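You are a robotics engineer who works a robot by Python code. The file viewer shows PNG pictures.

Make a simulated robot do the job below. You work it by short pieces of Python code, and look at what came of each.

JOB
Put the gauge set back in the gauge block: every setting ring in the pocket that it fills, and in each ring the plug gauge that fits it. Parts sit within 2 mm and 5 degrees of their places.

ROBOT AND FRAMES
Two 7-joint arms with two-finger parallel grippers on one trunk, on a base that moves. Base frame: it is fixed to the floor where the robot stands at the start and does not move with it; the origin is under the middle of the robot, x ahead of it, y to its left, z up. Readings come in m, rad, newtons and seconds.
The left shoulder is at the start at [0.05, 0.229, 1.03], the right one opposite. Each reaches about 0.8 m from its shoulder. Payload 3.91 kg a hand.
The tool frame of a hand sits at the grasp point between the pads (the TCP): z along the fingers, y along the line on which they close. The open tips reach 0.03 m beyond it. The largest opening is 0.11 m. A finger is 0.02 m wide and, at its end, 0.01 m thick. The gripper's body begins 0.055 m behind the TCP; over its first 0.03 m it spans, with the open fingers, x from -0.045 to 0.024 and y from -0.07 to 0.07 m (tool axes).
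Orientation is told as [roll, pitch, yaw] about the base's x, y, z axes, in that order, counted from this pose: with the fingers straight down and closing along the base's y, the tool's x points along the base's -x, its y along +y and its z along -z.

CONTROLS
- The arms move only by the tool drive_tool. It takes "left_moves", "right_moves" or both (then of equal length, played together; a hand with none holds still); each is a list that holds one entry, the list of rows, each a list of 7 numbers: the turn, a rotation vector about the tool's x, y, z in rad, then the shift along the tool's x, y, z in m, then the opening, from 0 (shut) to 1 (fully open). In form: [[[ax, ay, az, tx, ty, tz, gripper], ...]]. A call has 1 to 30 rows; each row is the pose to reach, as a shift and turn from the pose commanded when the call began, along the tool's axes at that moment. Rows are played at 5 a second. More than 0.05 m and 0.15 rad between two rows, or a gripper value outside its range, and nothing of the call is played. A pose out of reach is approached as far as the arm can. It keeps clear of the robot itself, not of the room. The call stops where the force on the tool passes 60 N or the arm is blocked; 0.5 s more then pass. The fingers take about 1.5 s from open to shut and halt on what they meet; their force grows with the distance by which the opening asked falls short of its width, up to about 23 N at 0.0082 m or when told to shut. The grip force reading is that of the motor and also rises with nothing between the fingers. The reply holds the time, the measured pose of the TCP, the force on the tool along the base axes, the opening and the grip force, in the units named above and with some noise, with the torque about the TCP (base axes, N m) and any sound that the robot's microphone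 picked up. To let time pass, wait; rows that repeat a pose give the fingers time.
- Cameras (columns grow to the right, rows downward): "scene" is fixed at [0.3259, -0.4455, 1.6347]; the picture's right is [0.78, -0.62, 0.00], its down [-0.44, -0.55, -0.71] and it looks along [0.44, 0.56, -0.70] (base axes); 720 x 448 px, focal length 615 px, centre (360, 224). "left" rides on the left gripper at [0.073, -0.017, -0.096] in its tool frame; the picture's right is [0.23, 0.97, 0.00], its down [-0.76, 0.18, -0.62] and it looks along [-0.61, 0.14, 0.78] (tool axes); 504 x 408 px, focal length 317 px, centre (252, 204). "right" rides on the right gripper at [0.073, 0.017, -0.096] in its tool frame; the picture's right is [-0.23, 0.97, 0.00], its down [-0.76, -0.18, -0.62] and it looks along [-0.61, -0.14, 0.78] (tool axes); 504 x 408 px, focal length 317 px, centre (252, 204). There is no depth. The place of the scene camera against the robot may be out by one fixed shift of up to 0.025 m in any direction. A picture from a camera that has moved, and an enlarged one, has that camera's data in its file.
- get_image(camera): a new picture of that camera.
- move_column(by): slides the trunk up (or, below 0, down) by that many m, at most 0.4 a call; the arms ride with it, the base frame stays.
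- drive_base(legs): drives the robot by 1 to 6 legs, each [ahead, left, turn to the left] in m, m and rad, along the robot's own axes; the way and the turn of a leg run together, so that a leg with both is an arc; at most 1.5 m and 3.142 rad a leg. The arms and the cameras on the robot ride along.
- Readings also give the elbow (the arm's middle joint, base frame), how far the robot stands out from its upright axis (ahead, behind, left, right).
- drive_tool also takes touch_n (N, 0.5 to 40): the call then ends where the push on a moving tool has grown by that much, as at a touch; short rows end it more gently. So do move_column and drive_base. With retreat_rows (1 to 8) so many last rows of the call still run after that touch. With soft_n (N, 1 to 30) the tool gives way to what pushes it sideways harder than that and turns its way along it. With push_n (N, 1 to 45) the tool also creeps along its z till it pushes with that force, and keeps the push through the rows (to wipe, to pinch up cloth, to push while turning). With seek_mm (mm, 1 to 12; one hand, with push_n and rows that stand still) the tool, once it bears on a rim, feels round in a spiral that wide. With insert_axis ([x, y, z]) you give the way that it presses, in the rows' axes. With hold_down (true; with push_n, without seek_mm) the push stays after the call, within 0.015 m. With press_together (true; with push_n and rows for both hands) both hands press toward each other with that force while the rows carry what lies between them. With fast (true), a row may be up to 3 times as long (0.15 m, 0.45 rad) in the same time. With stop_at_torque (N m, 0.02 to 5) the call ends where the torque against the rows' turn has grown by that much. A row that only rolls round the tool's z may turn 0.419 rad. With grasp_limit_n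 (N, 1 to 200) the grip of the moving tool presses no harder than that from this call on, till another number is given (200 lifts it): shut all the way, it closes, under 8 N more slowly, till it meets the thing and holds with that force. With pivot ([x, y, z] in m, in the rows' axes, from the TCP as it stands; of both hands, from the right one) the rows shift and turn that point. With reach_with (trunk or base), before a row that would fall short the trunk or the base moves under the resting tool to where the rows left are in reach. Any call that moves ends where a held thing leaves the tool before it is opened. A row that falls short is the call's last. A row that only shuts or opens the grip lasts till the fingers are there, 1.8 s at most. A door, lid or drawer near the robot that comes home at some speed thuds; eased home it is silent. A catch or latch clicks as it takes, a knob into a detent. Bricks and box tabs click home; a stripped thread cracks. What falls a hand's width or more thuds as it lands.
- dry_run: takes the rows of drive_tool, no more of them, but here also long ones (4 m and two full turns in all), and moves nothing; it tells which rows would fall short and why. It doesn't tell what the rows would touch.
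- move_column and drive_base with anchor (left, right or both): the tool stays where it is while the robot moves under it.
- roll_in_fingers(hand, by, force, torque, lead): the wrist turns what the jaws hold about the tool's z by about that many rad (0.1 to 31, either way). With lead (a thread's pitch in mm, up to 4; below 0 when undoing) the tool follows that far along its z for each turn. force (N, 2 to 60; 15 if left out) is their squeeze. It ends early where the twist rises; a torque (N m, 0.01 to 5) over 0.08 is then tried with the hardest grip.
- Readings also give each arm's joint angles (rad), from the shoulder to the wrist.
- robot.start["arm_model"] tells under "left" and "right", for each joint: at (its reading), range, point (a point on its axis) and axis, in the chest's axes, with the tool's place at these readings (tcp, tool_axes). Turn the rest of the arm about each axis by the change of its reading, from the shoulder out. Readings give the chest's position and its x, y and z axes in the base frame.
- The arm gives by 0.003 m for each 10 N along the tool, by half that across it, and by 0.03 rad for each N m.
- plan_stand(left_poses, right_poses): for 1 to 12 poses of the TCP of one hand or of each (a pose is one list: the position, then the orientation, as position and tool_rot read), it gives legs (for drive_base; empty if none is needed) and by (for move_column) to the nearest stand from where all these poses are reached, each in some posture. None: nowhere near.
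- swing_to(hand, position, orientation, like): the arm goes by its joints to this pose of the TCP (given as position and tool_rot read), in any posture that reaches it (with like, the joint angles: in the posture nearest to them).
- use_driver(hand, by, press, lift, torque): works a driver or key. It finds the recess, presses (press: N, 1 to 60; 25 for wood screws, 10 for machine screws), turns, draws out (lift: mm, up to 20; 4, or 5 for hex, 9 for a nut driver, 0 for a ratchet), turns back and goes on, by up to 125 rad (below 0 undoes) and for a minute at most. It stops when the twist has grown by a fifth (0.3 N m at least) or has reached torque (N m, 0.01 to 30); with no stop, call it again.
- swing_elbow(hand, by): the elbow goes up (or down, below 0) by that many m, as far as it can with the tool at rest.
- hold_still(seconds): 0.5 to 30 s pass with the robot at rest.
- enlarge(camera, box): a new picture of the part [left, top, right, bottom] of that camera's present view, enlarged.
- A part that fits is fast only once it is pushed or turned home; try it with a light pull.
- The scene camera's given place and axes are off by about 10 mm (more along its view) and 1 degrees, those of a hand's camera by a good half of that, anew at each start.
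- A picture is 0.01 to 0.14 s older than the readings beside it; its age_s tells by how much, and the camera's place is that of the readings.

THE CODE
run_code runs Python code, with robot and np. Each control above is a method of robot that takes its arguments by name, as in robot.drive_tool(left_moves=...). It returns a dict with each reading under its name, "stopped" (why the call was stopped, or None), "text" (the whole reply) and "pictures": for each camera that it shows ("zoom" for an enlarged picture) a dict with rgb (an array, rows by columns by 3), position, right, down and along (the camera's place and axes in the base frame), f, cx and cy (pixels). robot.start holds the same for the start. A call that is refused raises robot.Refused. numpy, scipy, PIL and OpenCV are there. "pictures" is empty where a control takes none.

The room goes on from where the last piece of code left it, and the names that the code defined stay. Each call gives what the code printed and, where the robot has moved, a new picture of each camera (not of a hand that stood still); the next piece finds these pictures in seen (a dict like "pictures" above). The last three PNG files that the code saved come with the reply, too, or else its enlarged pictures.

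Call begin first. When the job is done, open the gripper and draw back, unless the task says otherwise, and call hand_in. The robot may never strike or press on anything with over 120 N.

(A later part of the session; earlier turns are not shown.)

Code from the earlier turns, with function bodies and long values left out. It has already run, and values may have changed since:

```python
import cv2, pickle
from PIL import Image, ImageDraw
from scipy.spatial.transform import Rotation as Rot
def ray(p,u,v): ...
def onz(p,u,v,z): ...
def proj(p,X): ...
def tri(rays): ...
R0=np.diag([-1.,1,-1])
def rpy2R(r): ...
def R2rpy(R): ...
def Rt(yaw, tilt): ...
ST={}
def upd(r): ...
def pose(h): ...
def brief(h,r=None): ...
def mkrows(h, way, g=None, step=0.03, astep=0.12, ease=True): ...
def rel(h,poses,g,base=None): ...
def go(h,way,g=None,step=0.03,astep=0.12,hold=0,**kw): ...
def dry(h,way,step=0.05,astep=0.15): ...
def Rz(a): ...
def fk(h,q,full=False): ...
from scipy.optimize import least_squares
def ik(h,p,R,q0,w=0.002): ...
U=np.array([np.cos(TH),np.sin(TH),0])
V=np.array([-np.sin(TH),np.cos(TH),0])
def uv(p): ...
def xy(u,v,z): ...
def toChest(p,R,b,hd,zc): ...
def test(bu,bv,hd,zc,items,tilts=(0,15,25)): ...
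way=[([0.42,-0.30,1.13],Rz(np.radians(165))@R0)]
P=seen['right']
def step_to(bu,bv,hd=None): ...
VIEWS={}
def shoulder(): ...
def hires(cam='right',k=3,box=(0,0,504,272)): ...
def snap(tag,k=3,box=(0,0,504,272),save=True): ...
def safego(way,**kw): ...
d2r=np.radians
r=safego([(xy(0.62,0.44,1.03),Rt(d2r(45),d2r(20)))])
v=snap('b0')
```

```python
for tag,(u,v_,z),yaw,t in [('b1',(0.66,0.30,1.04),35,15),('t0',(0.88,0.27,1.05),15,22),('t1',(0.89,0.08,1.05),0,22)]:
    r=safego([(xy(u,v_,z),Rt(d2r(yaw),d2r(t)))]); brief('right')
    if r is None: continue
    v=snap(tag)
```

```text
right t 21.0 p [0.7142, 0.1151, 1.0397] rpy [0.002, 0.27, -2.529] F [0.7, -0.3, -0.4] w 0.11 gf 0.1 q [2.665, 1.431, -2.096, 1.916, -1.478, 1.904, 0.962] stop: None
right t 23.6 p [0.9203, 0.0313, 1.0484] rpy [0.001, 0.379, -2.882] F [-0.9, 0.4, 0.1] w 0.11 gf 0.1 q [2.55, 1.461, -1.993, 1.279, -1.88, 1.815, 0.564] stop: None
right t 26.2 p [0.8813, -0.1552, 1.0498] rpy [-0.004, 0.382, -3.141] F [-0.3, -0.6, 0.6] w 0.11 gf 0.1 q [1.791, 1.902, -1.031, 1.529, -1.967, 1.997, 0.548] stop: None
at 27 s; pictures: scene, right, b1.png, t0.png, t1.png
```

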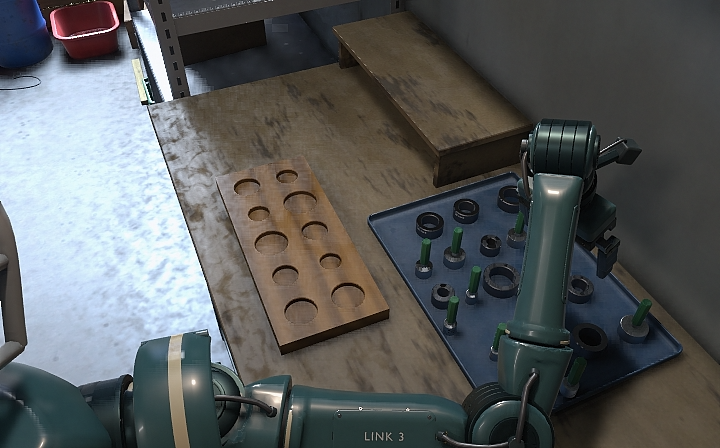

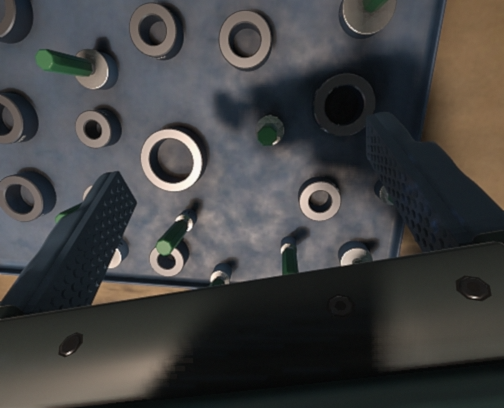

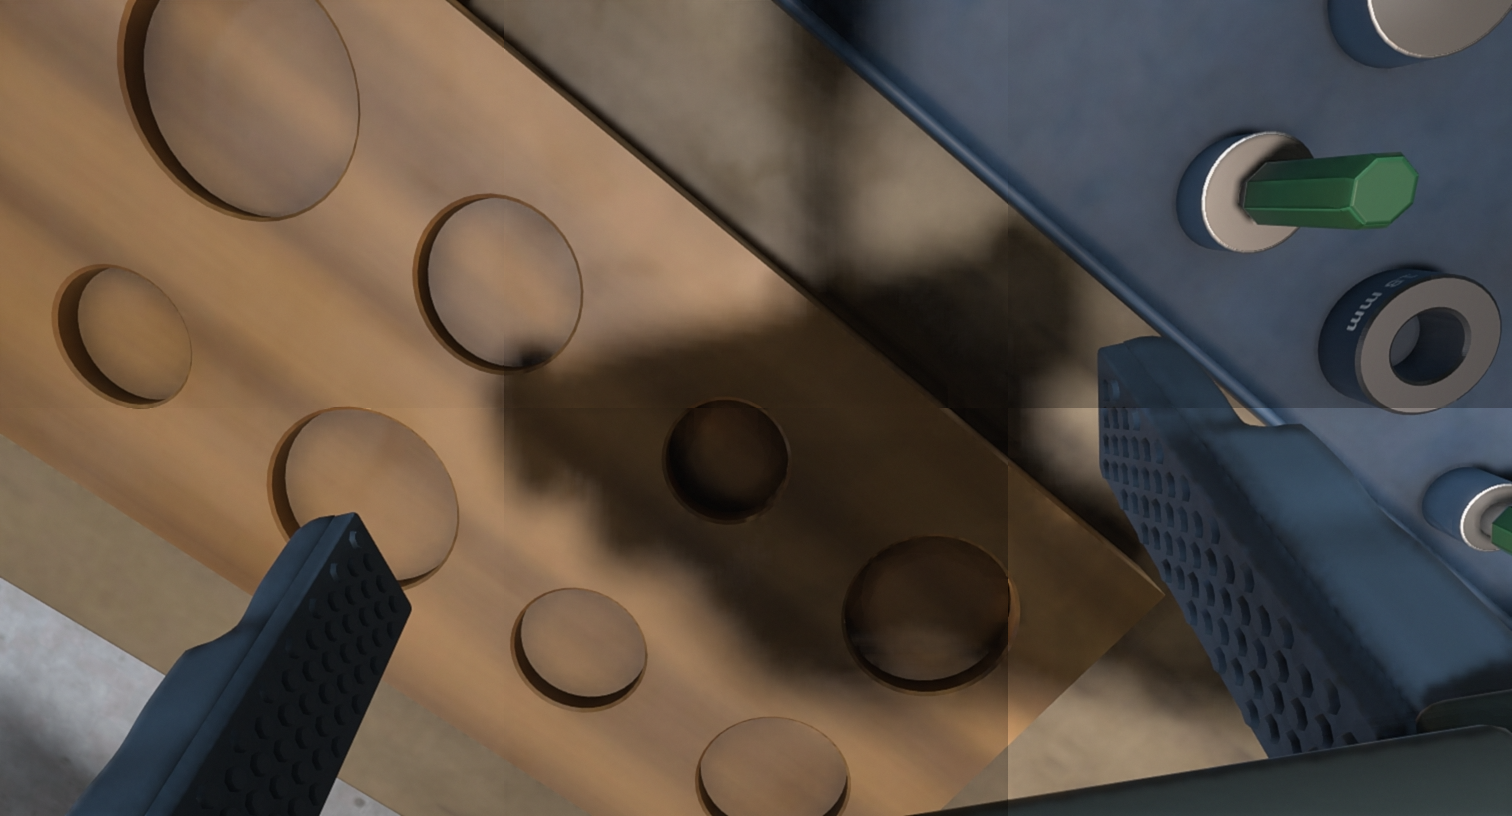

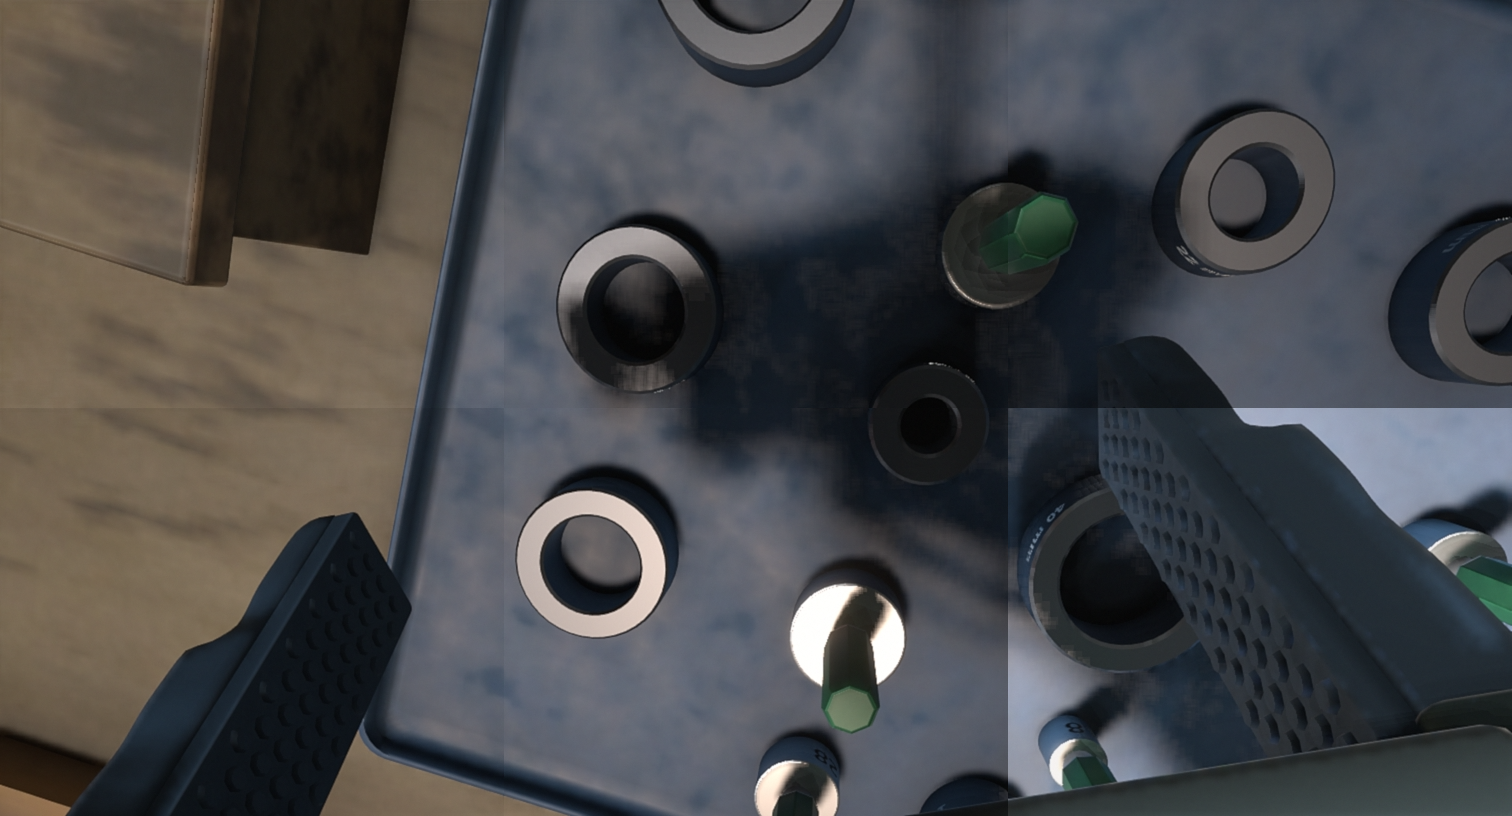

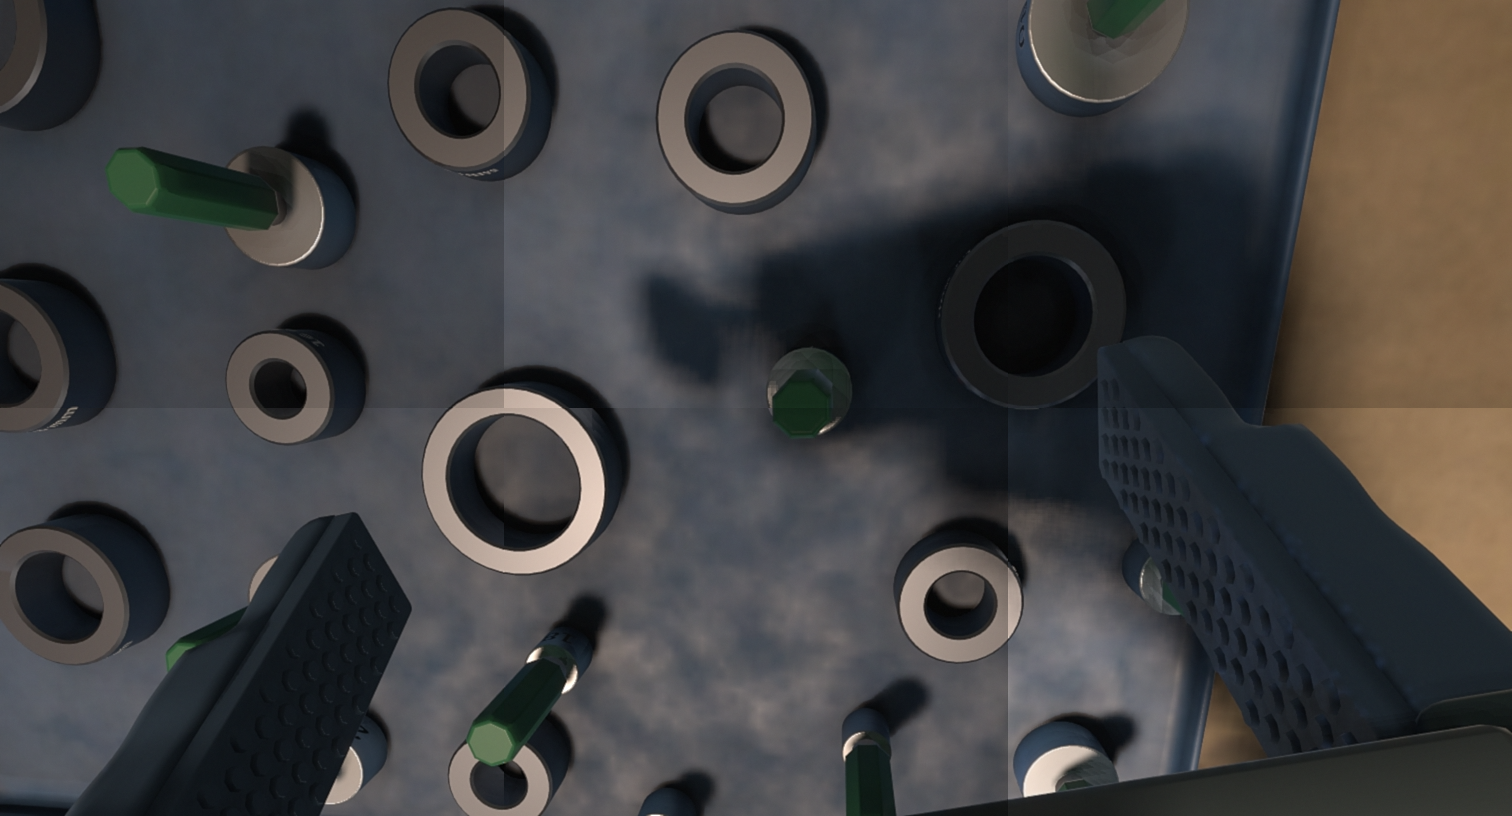

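```python
print(ST['right_elbow'],uv(np.array(ST['right_elbow'])),ST['chest position'])
for t,v in VIEWS.items():
    p,R=fk('right',v['q']); pw=v['chest']+v['chax'].T@p; Rw=v['chax'].T@R
    C=np.array([v['right'],v['down'],v['along']]).T
    print(t,'fk-tcp',(pw-v['tcp'])*1000,Rot.from_matrix(Rw@v['R'].T).as_rotvec()*1000,'cam in tool',v['R'].T@(v['position']-v['tcp']),'cam in fk',Rw.T@(v['position']-pw),Rot.from_matrix(v['R'].T@C).as_rotvec())
```

```text
[0.6258, -0.2841, 1.0283] [ 0.6784 -0.1101  1.0283] [0.1608, -0.0333, 1.0341]
b0 fk-tcp [ 1.2297 -0.4436 -0.8042] [-1.9491 -2.682  -0.4662] cam in tool [ 0.0753  0.0171 -0.0958] cam in fk [ 0.075   0.0163 -0.0967] [-0.4792 -0.6011  1.7251]
b1 fk-tcp [ 1.887   1.0643 -1.4141] [-1.4172  0.7111  0.868 ] cam in tool [ 0.0747  0.0147 -0.092 ] cam in fk [ 0.0729  0.0146 -0.0941] [-0.4776 -0.6042  1.7236]
t0 fk-tcp [ 2.6081 -1.542   0.7271] [ 3.6261  0.7483 -1.2871] cam in tool [ 0.0746  0.0168 -0.0961] cam in fk [ 0.0724  0.0142 -0.0962] [-0.4784 -0.6034  1.7239]
t1 fk-tcp [-0.0547 -1.4101  0.0462] [ 1.022   0.4227 -1.9637] cam in tool [ 0.0728  0.0154 -0.0969] cam in fk [ 0.0729  0.0138 -0.0968] [-0.4761 -0.6038  1.7235]
at 27 s; pictures: none, as the robot has not moved
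```

```python
r=upd(robot.swing_elbow(hand='right',by=0.08)); brief('right'); print(ST['right_elbow'])
for tag,(u,v_,z),yaw,t in [('t2',(0.80,0.06,1.05),-5,15),('t3',(0.95,0.03,1.05),-15,28),('t4',(0.96,0.24,1.05),5,30)]:
    r=safego([(xy(u,v_,z),Rt(d2r(yaw),d2r(t)))]); brief('right'); print(ST['right_elbow'])
    if r is None: continue
    v=snap(tag)
```

```text
right t 28.2 p [0.8825, -0.1565, 1.0498] rpy [-0.003, 0.382, 3.142] F [0.1, 0.9, -0.1] w 0.11 gf 0.1 q [1.168, 2.101, -0.805, 1.52, -1.609, 1.677, 0.616] stop: None
[0.586, -0.3109, 1.103]
right t 29.4 p [0.7871, -0.1506, 1.0496] rpy [0.002, 0.267, 3.051] F [-0.3, 0.8, 0.9] w 0.11 gf 0.1 q [1.164, 2.3, -0.806, 1.822, -1.396, 1.756, 0.871] stop: None
[0.5354, -0.3441, 1.1212]
right t 31.7 p [0.9229, -0.2198, 1.0492] rpy [0.001, 0.486, 2.879] F [-0.3, 0.3, -0.1] w 0.11 gf 0.1 q [1.049, 2.155, -0.852, 1.361, -1.665, 1.52, 0.703] stop: None
[0.578, -0.3143, 1.1203]
right t 34.4 p [0.9888, -0.0205, 1.0519] rpy [-0.009, 0.526, -3.055] F [0.4, -0.8, -0.6] w 0.11 gf 0.0 q [0.106, 1.813, 0.166, 1.107, -1.758, 1.477, 0.578] stop: None
[0.6668, -0.1959, 1.1092]
at 35 s; pictures: scene, right, t2.png, t3.png, t4.png
```

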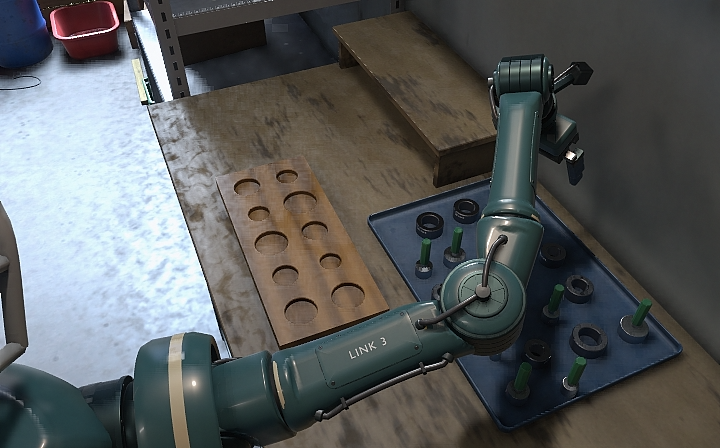

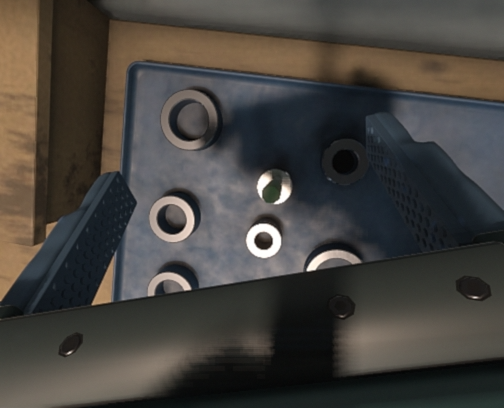

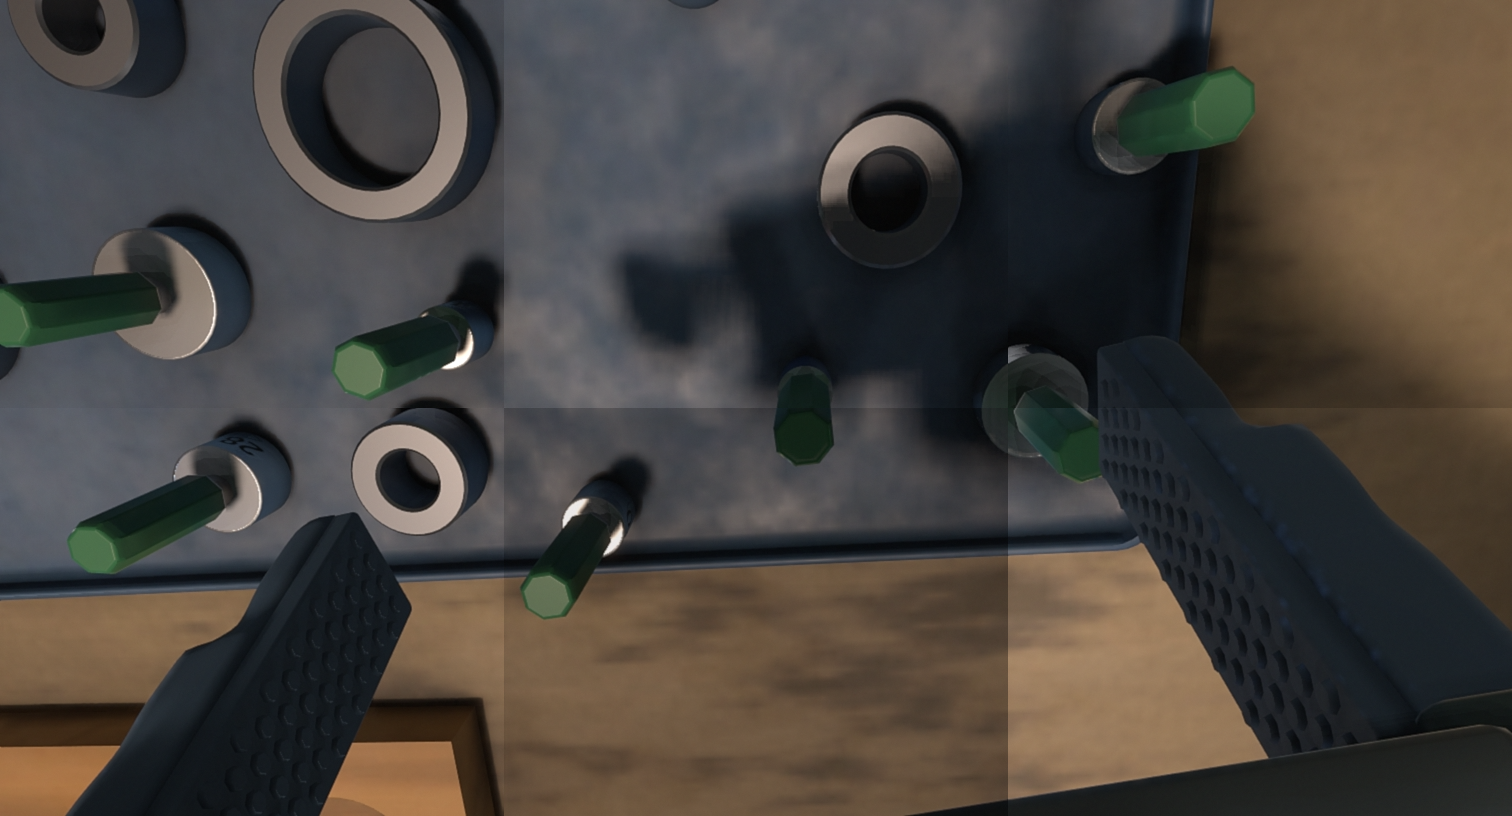

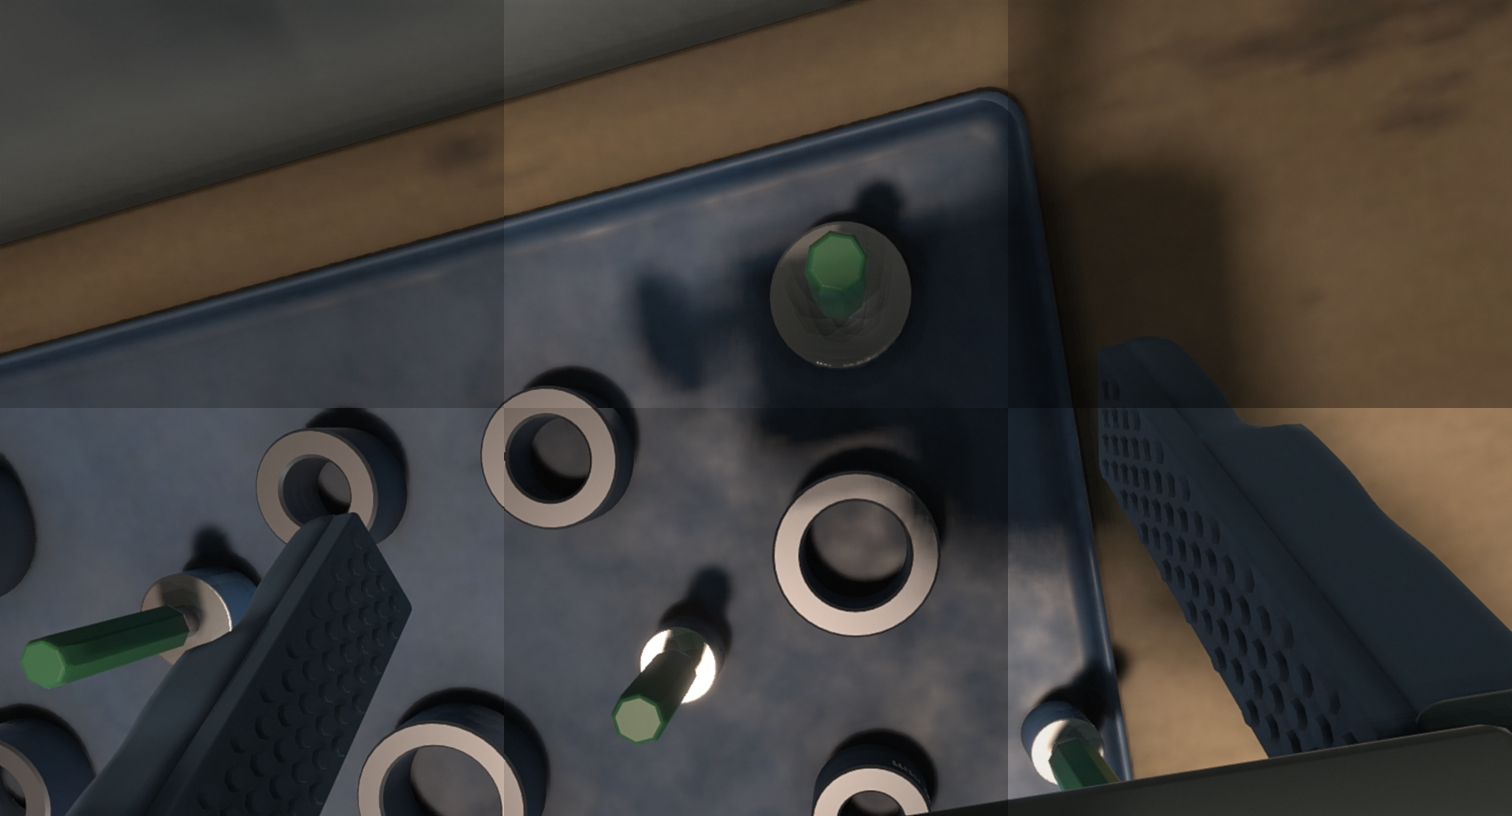

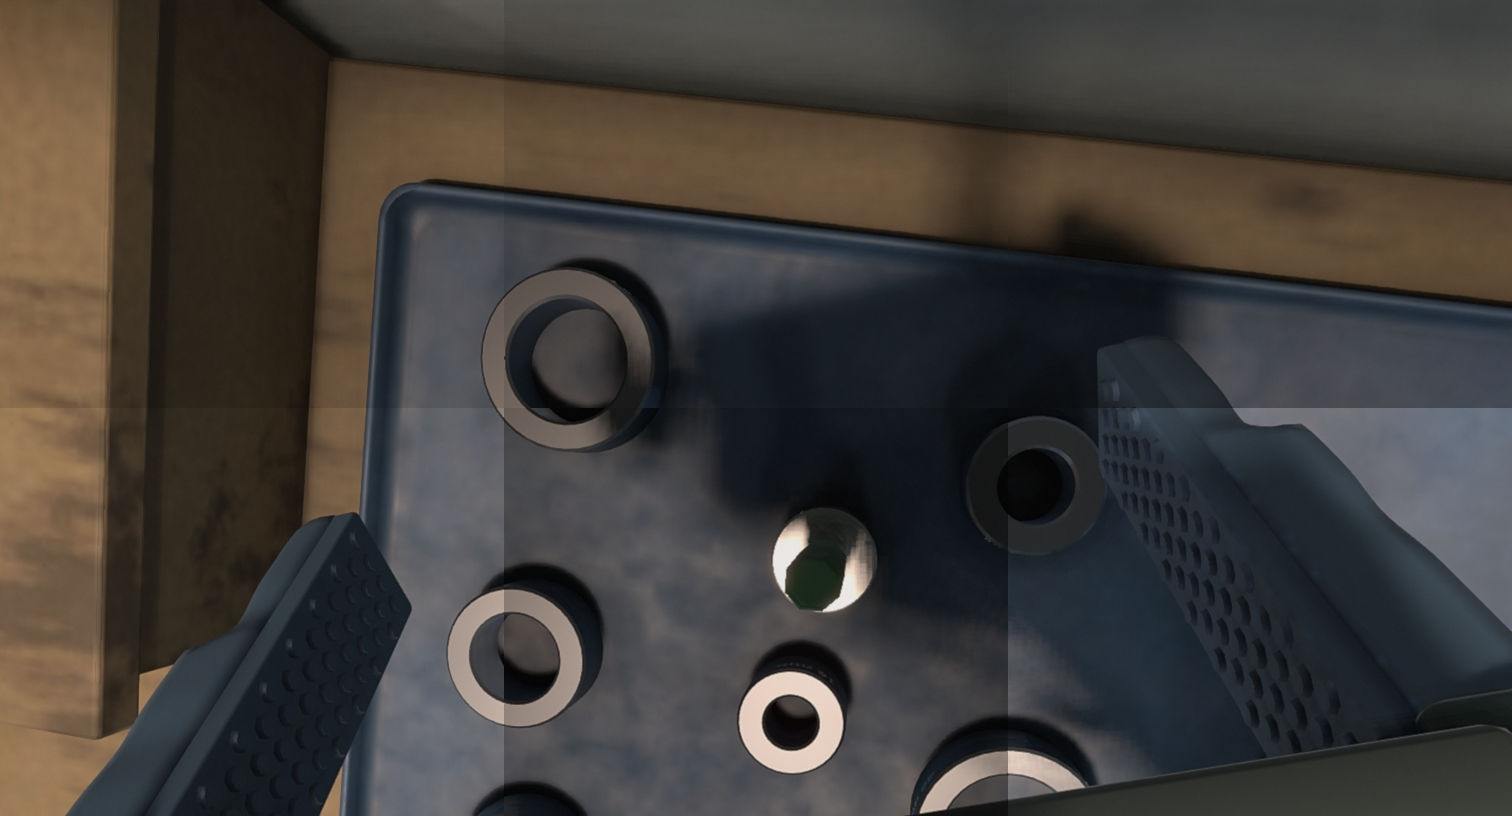

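```python
OBS={'t0':dict(r0=(591,564),r1=(635,309),r3=(929,425),r4=(1257,191),h2=(1046,225),h1=(851,708),p1=(848,637),p2=(1001,246)),
't1':dict(r3=(279,387),r4=(459,88),r5=(514,481),r7=(736,118),r8=(1034,315),r9=(961,604),r0=(59,596),h2=(133,177),h5=(802,407),h3=(491,745),p2=(273,207),p5=(809,392)),
't2':dict(r6=(410,478),r9=(890,190),r5=(362,100),h0=(94,549),h3=(361,369),h4=(548,595),h7=(803,437),h9=(1225,104),h8=(1080,455),p1=(155,293),p0=(217,487),p8=(1034,405),p9=(1135,126)),
't3':dict(r4=(316,487),r7=(549,458),r8=(856,554),h6=(836,262),h5=(639,718),h2=(44,663),p6=(841,295),p5=(678,665)),
't4':dict(r2=(568,359),r1=(515,658),r3=(791,722),r4=(1037,485),h2=(813,583),p2=(824,560)),
'b0':dict(k0=(401,336),k1=(599,124),k2=(802,358),k3=(598,545),k4=(981,571),k5=(776,730)),
'b1':dict(k3=(122,336),k4=(498,283),k5=(363,499),k6=(726,460),k7=(580,649),k8=(931,615),r6=(1430,345),h0=(1385,190),p0=(1258,192))}
names=sorted({n for o in OBS.values() for n in o})
for n in names:
    rs=[ray(VIEWS[t],*o[n]) for t,o in OBS.items() if n in o]
    if len(rs)>1:
        X,e=tri(rs); print(n,uv(X),np.round(np.array(e)*1000,1))
```

```text
h0 [0.7703 0.2394 0.9385] [1.5 1.5]
h2 [0.9481 0.238  0.9427] [0.3 1.1 0.8 1.3]
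h3 [0.8152 0.1565 0.9469] [1.2 1.2]
h5 [0.9045 0.0825 0.9365] [0.7 0.7]
k3 [0.5579 0.4543 0.8893] [0.3 0.3]
k4 [0.6347 0.3785 0.8911] [0.6 0.6]
k5 [0.5592 0.3788 0.8912] [0. 0.]
p0 [0.7701 0.24   0.8819] [1.9 1.9]
p1 [0.8295 0.24   0.887 ] [0.7 0.7]
p2 [0.9477 0.2383 0.8874] [0.7 0.9 1.5]
p5 [0.9039 0.083  0.8795] [0.6 0.6]
r0 [0.8263 0.3214 0.8914] [0.2 0.2]
r1 [0.9008 0.33   0.8825] [0.1 0.1]
r3 [0.8976 0.2398 0.8902] [0.7 0.8 1.5]
r4 [0.9799 0.1816 0.8877] [0.8 1.5 1.  0.8]
r5 [0.8744 0.168  0.8914] [1. 1.]
r6 [0.7717 0.1772 0.883 ] [1.5 1.5]
r7 [0.9753 0.1077 0.8825] [0.6 0.6]
r8 [0.9288 0.0213 0.8811] [0.7 0.7]
r9 [0.8469 0.0332 0.8924] [0.5 0.5]
at 35 s; pictures: none, as the robot has not moved
```

```python
for tag,(u,v_,z),yaw,t in [('t5',(0.88,0.16,1.04),-60,5),('t6',(0.86,0.22,1.04),75,0),('b2',(0.66,0.36,1.0),110,0),('b3',(0.66,0.52,0.99),45,5),('b4',(0.66,0.40,1.02),-30,5)]:
    r=safego([(xy(u,v_,z),Rt(d2r(yaw),d2r(t)))]); brief('right'); print(ST['right_elbow'])
    if r is None: continue
    v=snap(tag,save=False)
def sheet(tags,fn,scale=0.5,cols=2):
    ims=[cv2.resize(VIEWS[t]['rgb'],None,fx=scale,fy=scale,interpolation=cv2.INTER_AREA) if isinstance(t,str) else t for t in tags]
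    h=max(i.shape[0] for i in ims);w=max(i.shape[1] for i in ims)
    rows=int(np.ceil(len(ims)/cols));out=np.zeros((rows*h,cols*w,3),np.uint8)
    for i,im in enumerate(ims): out[(i//cols)*h:(i//cols)*h+im.shape[0],(i%cols)*w:(i%cols)*w+im.shape[1]]=im
    Image.fromarray(out).save(fn)
sheet([t for t in ['t5','t6','b2','b3','b4'] if t in VIEWS],'sheet.png')
```

```text
right t 37.6 p [0.8912, -0.0769, 1.0394] rpy [0.004, 0.089, 2.09] F [0.3, -0.5, 0.4] w 0.11 gf 0.1 q [0.309, 2.007, -0.271, 1.15, -1.302, 1.806, 1.665] stop: None
[0.6377, -0.2173, 1.1538]
right t 42.5 p [0.8883, -0.0131, 1.0413] rpy [0.003, 0.002, -1.833] F [-0.7, 0.1, 0.7] w 0.11 gf 0.1 q [0.038, 1.977, 0.021, 1.1, -1.23, 1.798, -0.604] stop: None
[0.6537, -0.1884, 1.156]
right t 45.2 p [0.7327, 0.1757, 0.9986] rpy [-0.004, -0.002, -1.224] F [-0.6, -0.4, -0.5] w 0.11 gf 0.1 q [-0.349, 2.18, 0.351, 1.585, -1.0, 1.511, -0.565] stop: None
[0.6516, -0.1159, 1.1949]
right t 48.1 p [0.7712, 0.3284, 0.9891] rpy [0.003, 0.09, -2.353] F [-0.6, -0.5, 0.2] w 0.11 gf 0.1 q [-0.908, 2.539, 0.616, 0.923, -0.873, 1.44, 0.396] stop: None
[0.627, 0.0456, 1.1803]
right t 51.2 p [0.741, 0.2132, 1.022] rpy [0.0, 0.085, 2.617] F [0.1, -0.3, 0.4] w 0.11 gf 0.1 q [-0.478, 2.344, 0.412, 1.422, -0.96, 1.52, 1.843] stop: None
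[0.6361, -0.067, 1.2189]
at 52 s; pictures: scene, right, sheet.png
```

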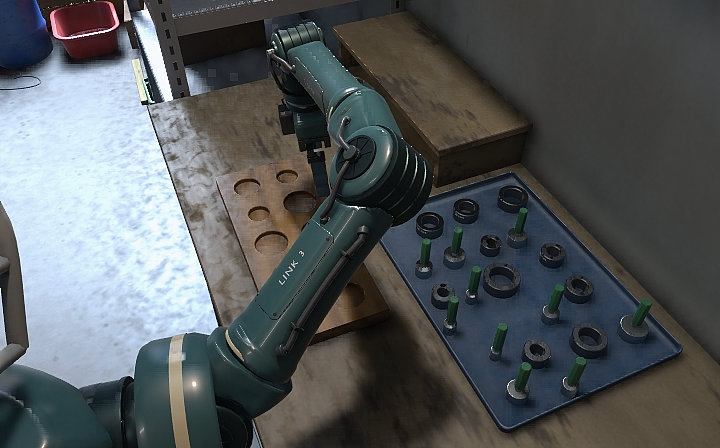

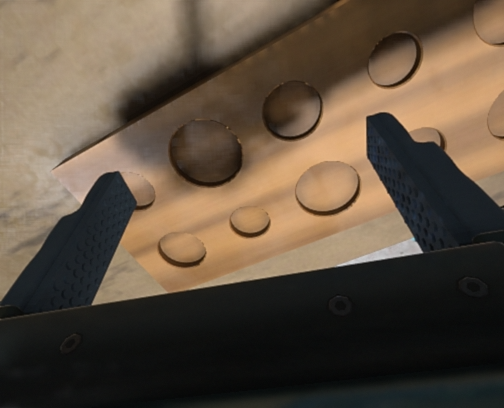

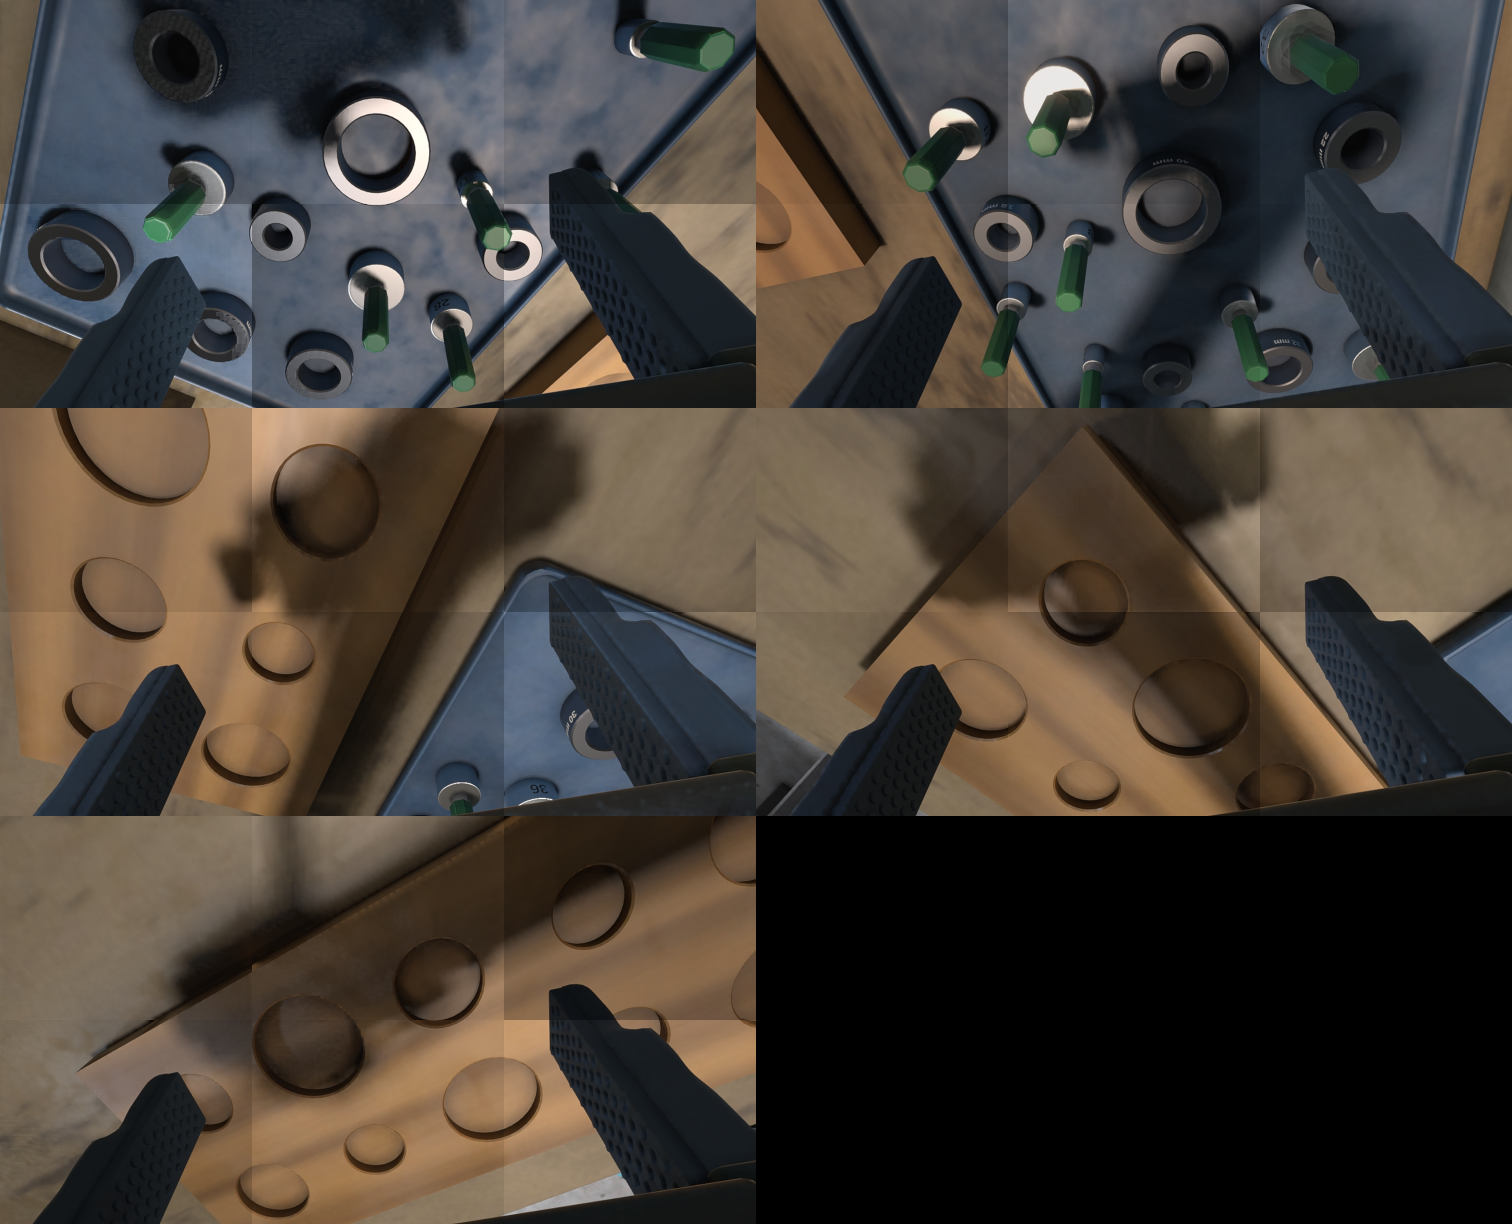

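```python
def sh(d,ox,oy): return {k:((x-ox)*2,(y-oy)*2) for k,(x,y) in d.items()}
OBS['t5']=sh(dict(r7=(176,55),r5=(376,151),r3=(278,233),r2=(74,260),r0=(319,372),r6=(512,253),h2=(157,229),h1=(374,341),h0=(463,382),h3=(497,238),h7=(716,50),p1=(376,287),p2=(197,186),p0=(451,323)),0,0)
OBS['t6']=sh(dict(r3=(1193,68),r5=(1172,210),r6=(1004,235),r4=(1362,145),h1=(1043,142),h0=(919,177),h3=(1069,300),h4=(993,367),h5=(1257,371),h2=(1341,74),r9=(1166,378),p1=(1056,100),p0=(956,133)),756,0)
OBS['b2']=sh(dict(k4=(325,501),k7=(119,598),k6=(279,652),k8=(247,754)),0,408)
OBS['b3']=sh(dict(k1=(1084,602),k0=(980,699),k2=(1191,707),k3=(1088,784)),756,408)
OBS['b4']=sh(dict(k2=(309,1045),k4=(439,982),k6=(592,906),k5=(492,1098),k3=(375,1148),k0=(274,1190)),0,816)
def camC(v): return np.array([v['right'],v['down'],v['along']]).T
def orth(C):
    u_,s_,vt=np.linalg.svd(C); return u_@vt
def corrected(v,he,dv=np.zeros(6)):
    C=orth(camC(v)); Cn=Rot.from_rotvec(dv[3:]).as_matrix()@C@Rot.from_rotvec(he[3:]).as_matrix()
    return dict(position=np.array(v['position'])+C@he[:3]+dv[:3],right=Cn[:,0],down=Cn[:,1],along=Cn[:,2],f=v['f'],cx=v['cx'],cy=v['cy'],rgb=v['rgb'])
tags=list(OBS); names=sorted({n for o in OBS.values() for n in o})
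zcls={'r':0,'p':1,'h':2,'k':3}
X0=np.array([onz(VIEWS[[t for t in tags if n in OBS[t]][0]],*OBS[[t for t in tags if n in OBS[t]][0]][n],0.94 if n[0]=='h' else 0.887)[:2] for n in names])
def unpack(x): return x[:6],x[6:10],x[10:10+2*len(names)].reshape(-1,2),x[10+2*len(names):].reshape(-1,6)
def res(x):
    he,zs,XY,dv=unpack(x); out=[]
    for i,t in enumerate(tags):
        c=corrected(VIEWS[t],he,dv[i])
        idx=[names.index(n) for n in OBS[t]]
        Pw=np.c_[XY[idx],[zs[zcls[n[0]]] for n in OBS[t]]]
        out.append(((proj(c,Pw)-np.array(list(OBS[t].values())))/2.0).ravel())
        out.append(dv[i]/np.array([.001]*3+[.002]*3))
    out.append(he/np.array([.006]*3+[.012]*3))
    return np.concatenate(out)
x0=np.r_[np.zeros(6),[0.887,0.887,0.94,0.887],X0.ravel(),np.zeros(6*len(tags))]
s=least_squares(res,x0,loss='soft_l1',x_scale=0.001)
he,zs,XY,dv=unpack(s.x); print(he*1000,zs,np.sqrt(np.mean(s.fun**2)))
cov=np.linalg.inv(s.jac.T@s.jac); print('sd',np.sqrt(np.diag(cov))[:10]*1000)
for t,d in zip(tags,dv): print(t,np.round(d*1000,1))
POS={n:np.r_[XY[i],zs[zcls[n[0]]]] for i,n in enumerate(names)}
for n in names: print(n,uv(POS[n]))
DV=dict(zip(tags,dv)); HE=he.copy()
```

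```text
[ 4.5872 -0.5173  0.626   1.9708  1.9822  8.7392] [0.8841 0.8822 0.9393 0.8869] 9.822096901166287
sd [0.9656 1.7863 2.5122 2.9021 2.587  2.5472 3.4187 3.426  3.2759 3.0813]
t0 [ 0.3  0.3 -0.5  0.8 -0.7  0.5]
t1 [-0.  -0.7 -0.9 -1.9 -0.4  0.3]
t2 [-0.9  0.5  0.4  0.1  0.8  0. ]
t3 [ 1.1  0.2 -0.6 -0.2 -0.7  0.4]
t4 [ 0.2  0.3 -0.   0.3 -0.4 -0.5]
b0 [-0.8 -0.4 -1.5 -0.3  0.3  0.4]
b1 [ 0.4 -0.8  0.9 -0.3 -0.4  0.4]
t5 [-2.  -0.8 -0.1  0.7  0.7  0.2]
t6 [-0.1  1.4  1.3 -0.2  0.1 -1.1]
b2 [ 0.1 -0.8 -0.1 -0.4 -0.  -0.5]
b3 [ 0.4  0.5  0.2  0.4 -0.2 -0.4]
b4 [ 0.2  0.3  0.7  0.2 -0.1 -0.1]
h0 [0.7729 0.2334 0.9393]
h1 [0.8307 0.2355 0.9393]
h2 [0.9503 0.233  0.9393]
h3 [0.8143 0.1536 0.9393]
h4 [0.7562 0.1171 0.9393]
h5 [0.9066 0.0763 0.9393]
h6 [1.0035 0.0066 0.9393]
h7 [0.7941 0.0506 0.9393]
h8 [ 0.7872 -0.0134  0.9393]
h9 [ 0.8581 -0.0364  0.9393]
k0 [0.5635 0.5271 0.8869]
k1 [0.6394 0.5264 0.8869]
k2 [0.6395 0.4506 0.8869]
k3 [0.5627 0.4509 0.8869]
k4 [0.6381 0.3745 0.8869]
k5 [0.5625 0.3752 0.8869]
k6 [0.6374 0.2987 0.8869]
k7 [0.5616 0.2991 0.8869]
k8 [0.6371 0.2225 0.8869]
p0 [0.7728 0.2336 0.8822]
p1 [0.8302 0.2363 0.8822]
p2 [0.9502 0.2331 0.8822]
p5 [0.906  0.0766 0.8822]
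p6 [1.0034 0.0063 0.8822]
p8 [ 0.7872 -0.015   0.8822]
p9 [ 0.8576 -0.0362  0.8822]
r0 [0.828  0.3182 0.8841]
r1 [0.9043 0.3248 0.8841]
r2 [0.9983 0.3177 0.8841]
r3 [0.8994 0.2352 0.8841]
r4 [0.9819 0.1761 0.8841]
r5 [0.8753 0.1635 0.8841]
r6 [0.774  0.1713 0.8841]
r7 [0.9769 0.1058 0.8841]
r8 [0.9301 0.0158 0.8841]
r9 [0.8459 0.0263 0.8841]
at 52 s; pictures: none, as the robot has not moved
```

```python
rr=res(s.x); print(np.sort(np.abs(rr))[::-1][:8])
for t in tags:
    c=corrected(VIEWS[t],HE,DV[t])
    for n,o in OBS[t].items():
        e=proj(c,POS[n])-o
        if np.linalg.norm(e)>8: print(t,n,e)
from scipy.ndimage import map_coordinates, gaussian_filter, gaussian_filter1d
MASK=np.ones((816,1512),np.uint8)
cv2.fillPoly(MASK,[np.array([(55,816),(180,645),(235,620),(300,515),(362,505),(418,605),(325,816)]),np.array([(1092,342),(1170,330),(1245,418),(1310,420),(1400,515),(1512,610),(1512,816),(880,816),(1260,752),(1092,475)])],0)
def samp(c,Pw,img=None):
    q=proj(c,Pw.reshape(-1,3)).astype(np.float32)-0.5
    im=c['rgb'] if img is None else img
    return cv2.remap(im,q[:,0].reshape(Pw.shape[:2]),q[:,1].reshape(Pw.shape[:2]),cv2.INTER_LINEAR,borderMode=cv2.BORDER_CONSTANT,borderValue=0)
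def rect(c,ctr,half=0.035,n=280,img=None):
    g=(np.arange(n)+0.5)/n*2*half-half
    Pw=np.array(ctr)[None,None,:]-g[:,None,None]*U[None,None,:]-g[None,:,None]*V[None,None,:]
    return samp(c,Pw,img)
POS['k9']=POS['k7']+(POS['k8']-POS['k6'])
for i in (3,4,7): POS['p%d'%i]=np.r_[POS['h%d'%i][:2],0.8822]
def bestview(n):
    b=[]
    for t in VIEWS:
        c=corrected(VIEWS[t],HE,DV[t]); d=POS[n]-c['position']
        a=np.linspace(0,6.28,24); ring=POS[n]+0.024*np.c_[np.cos(a),np.sin(a),0*a]
        m=samp(c,ring[None],MASK).mean()
        b.append((m,t))
    return [t for m,t in sorted(b,reverse=True) if m>0.6]
ims=[]
for pre in 'rpk':
    for i in range(10):
        n=pre+str(i); ts=bestview(n)
        im=rect(corrected(VIEWS[ts[0]],HE,DV[ts[0]]),POS[n]).copy() if ts else np.zeros((280,280,3),np.uint8)
        cv2.putText(im,n+' '+','.join(ts),(2,14),0,0.45,(255,255,0),1); cv2.drawMarker(im,(140,140),(255,0,0),0,10)
        ims.append(im)
sheet(ims,'sheet.png',cols=5)
```

```text
[151.8464  64.0685  10.1348   7.9959   1.9553   1.5767   1.5374   1.5269]
t1 r7 [-20.2697  -1.1701]
t3 r7 [-15.9918   1.092 ]
t5 r7 [ 128.1371 -303.6927]
at 52 s; pictures: sheet.png
```

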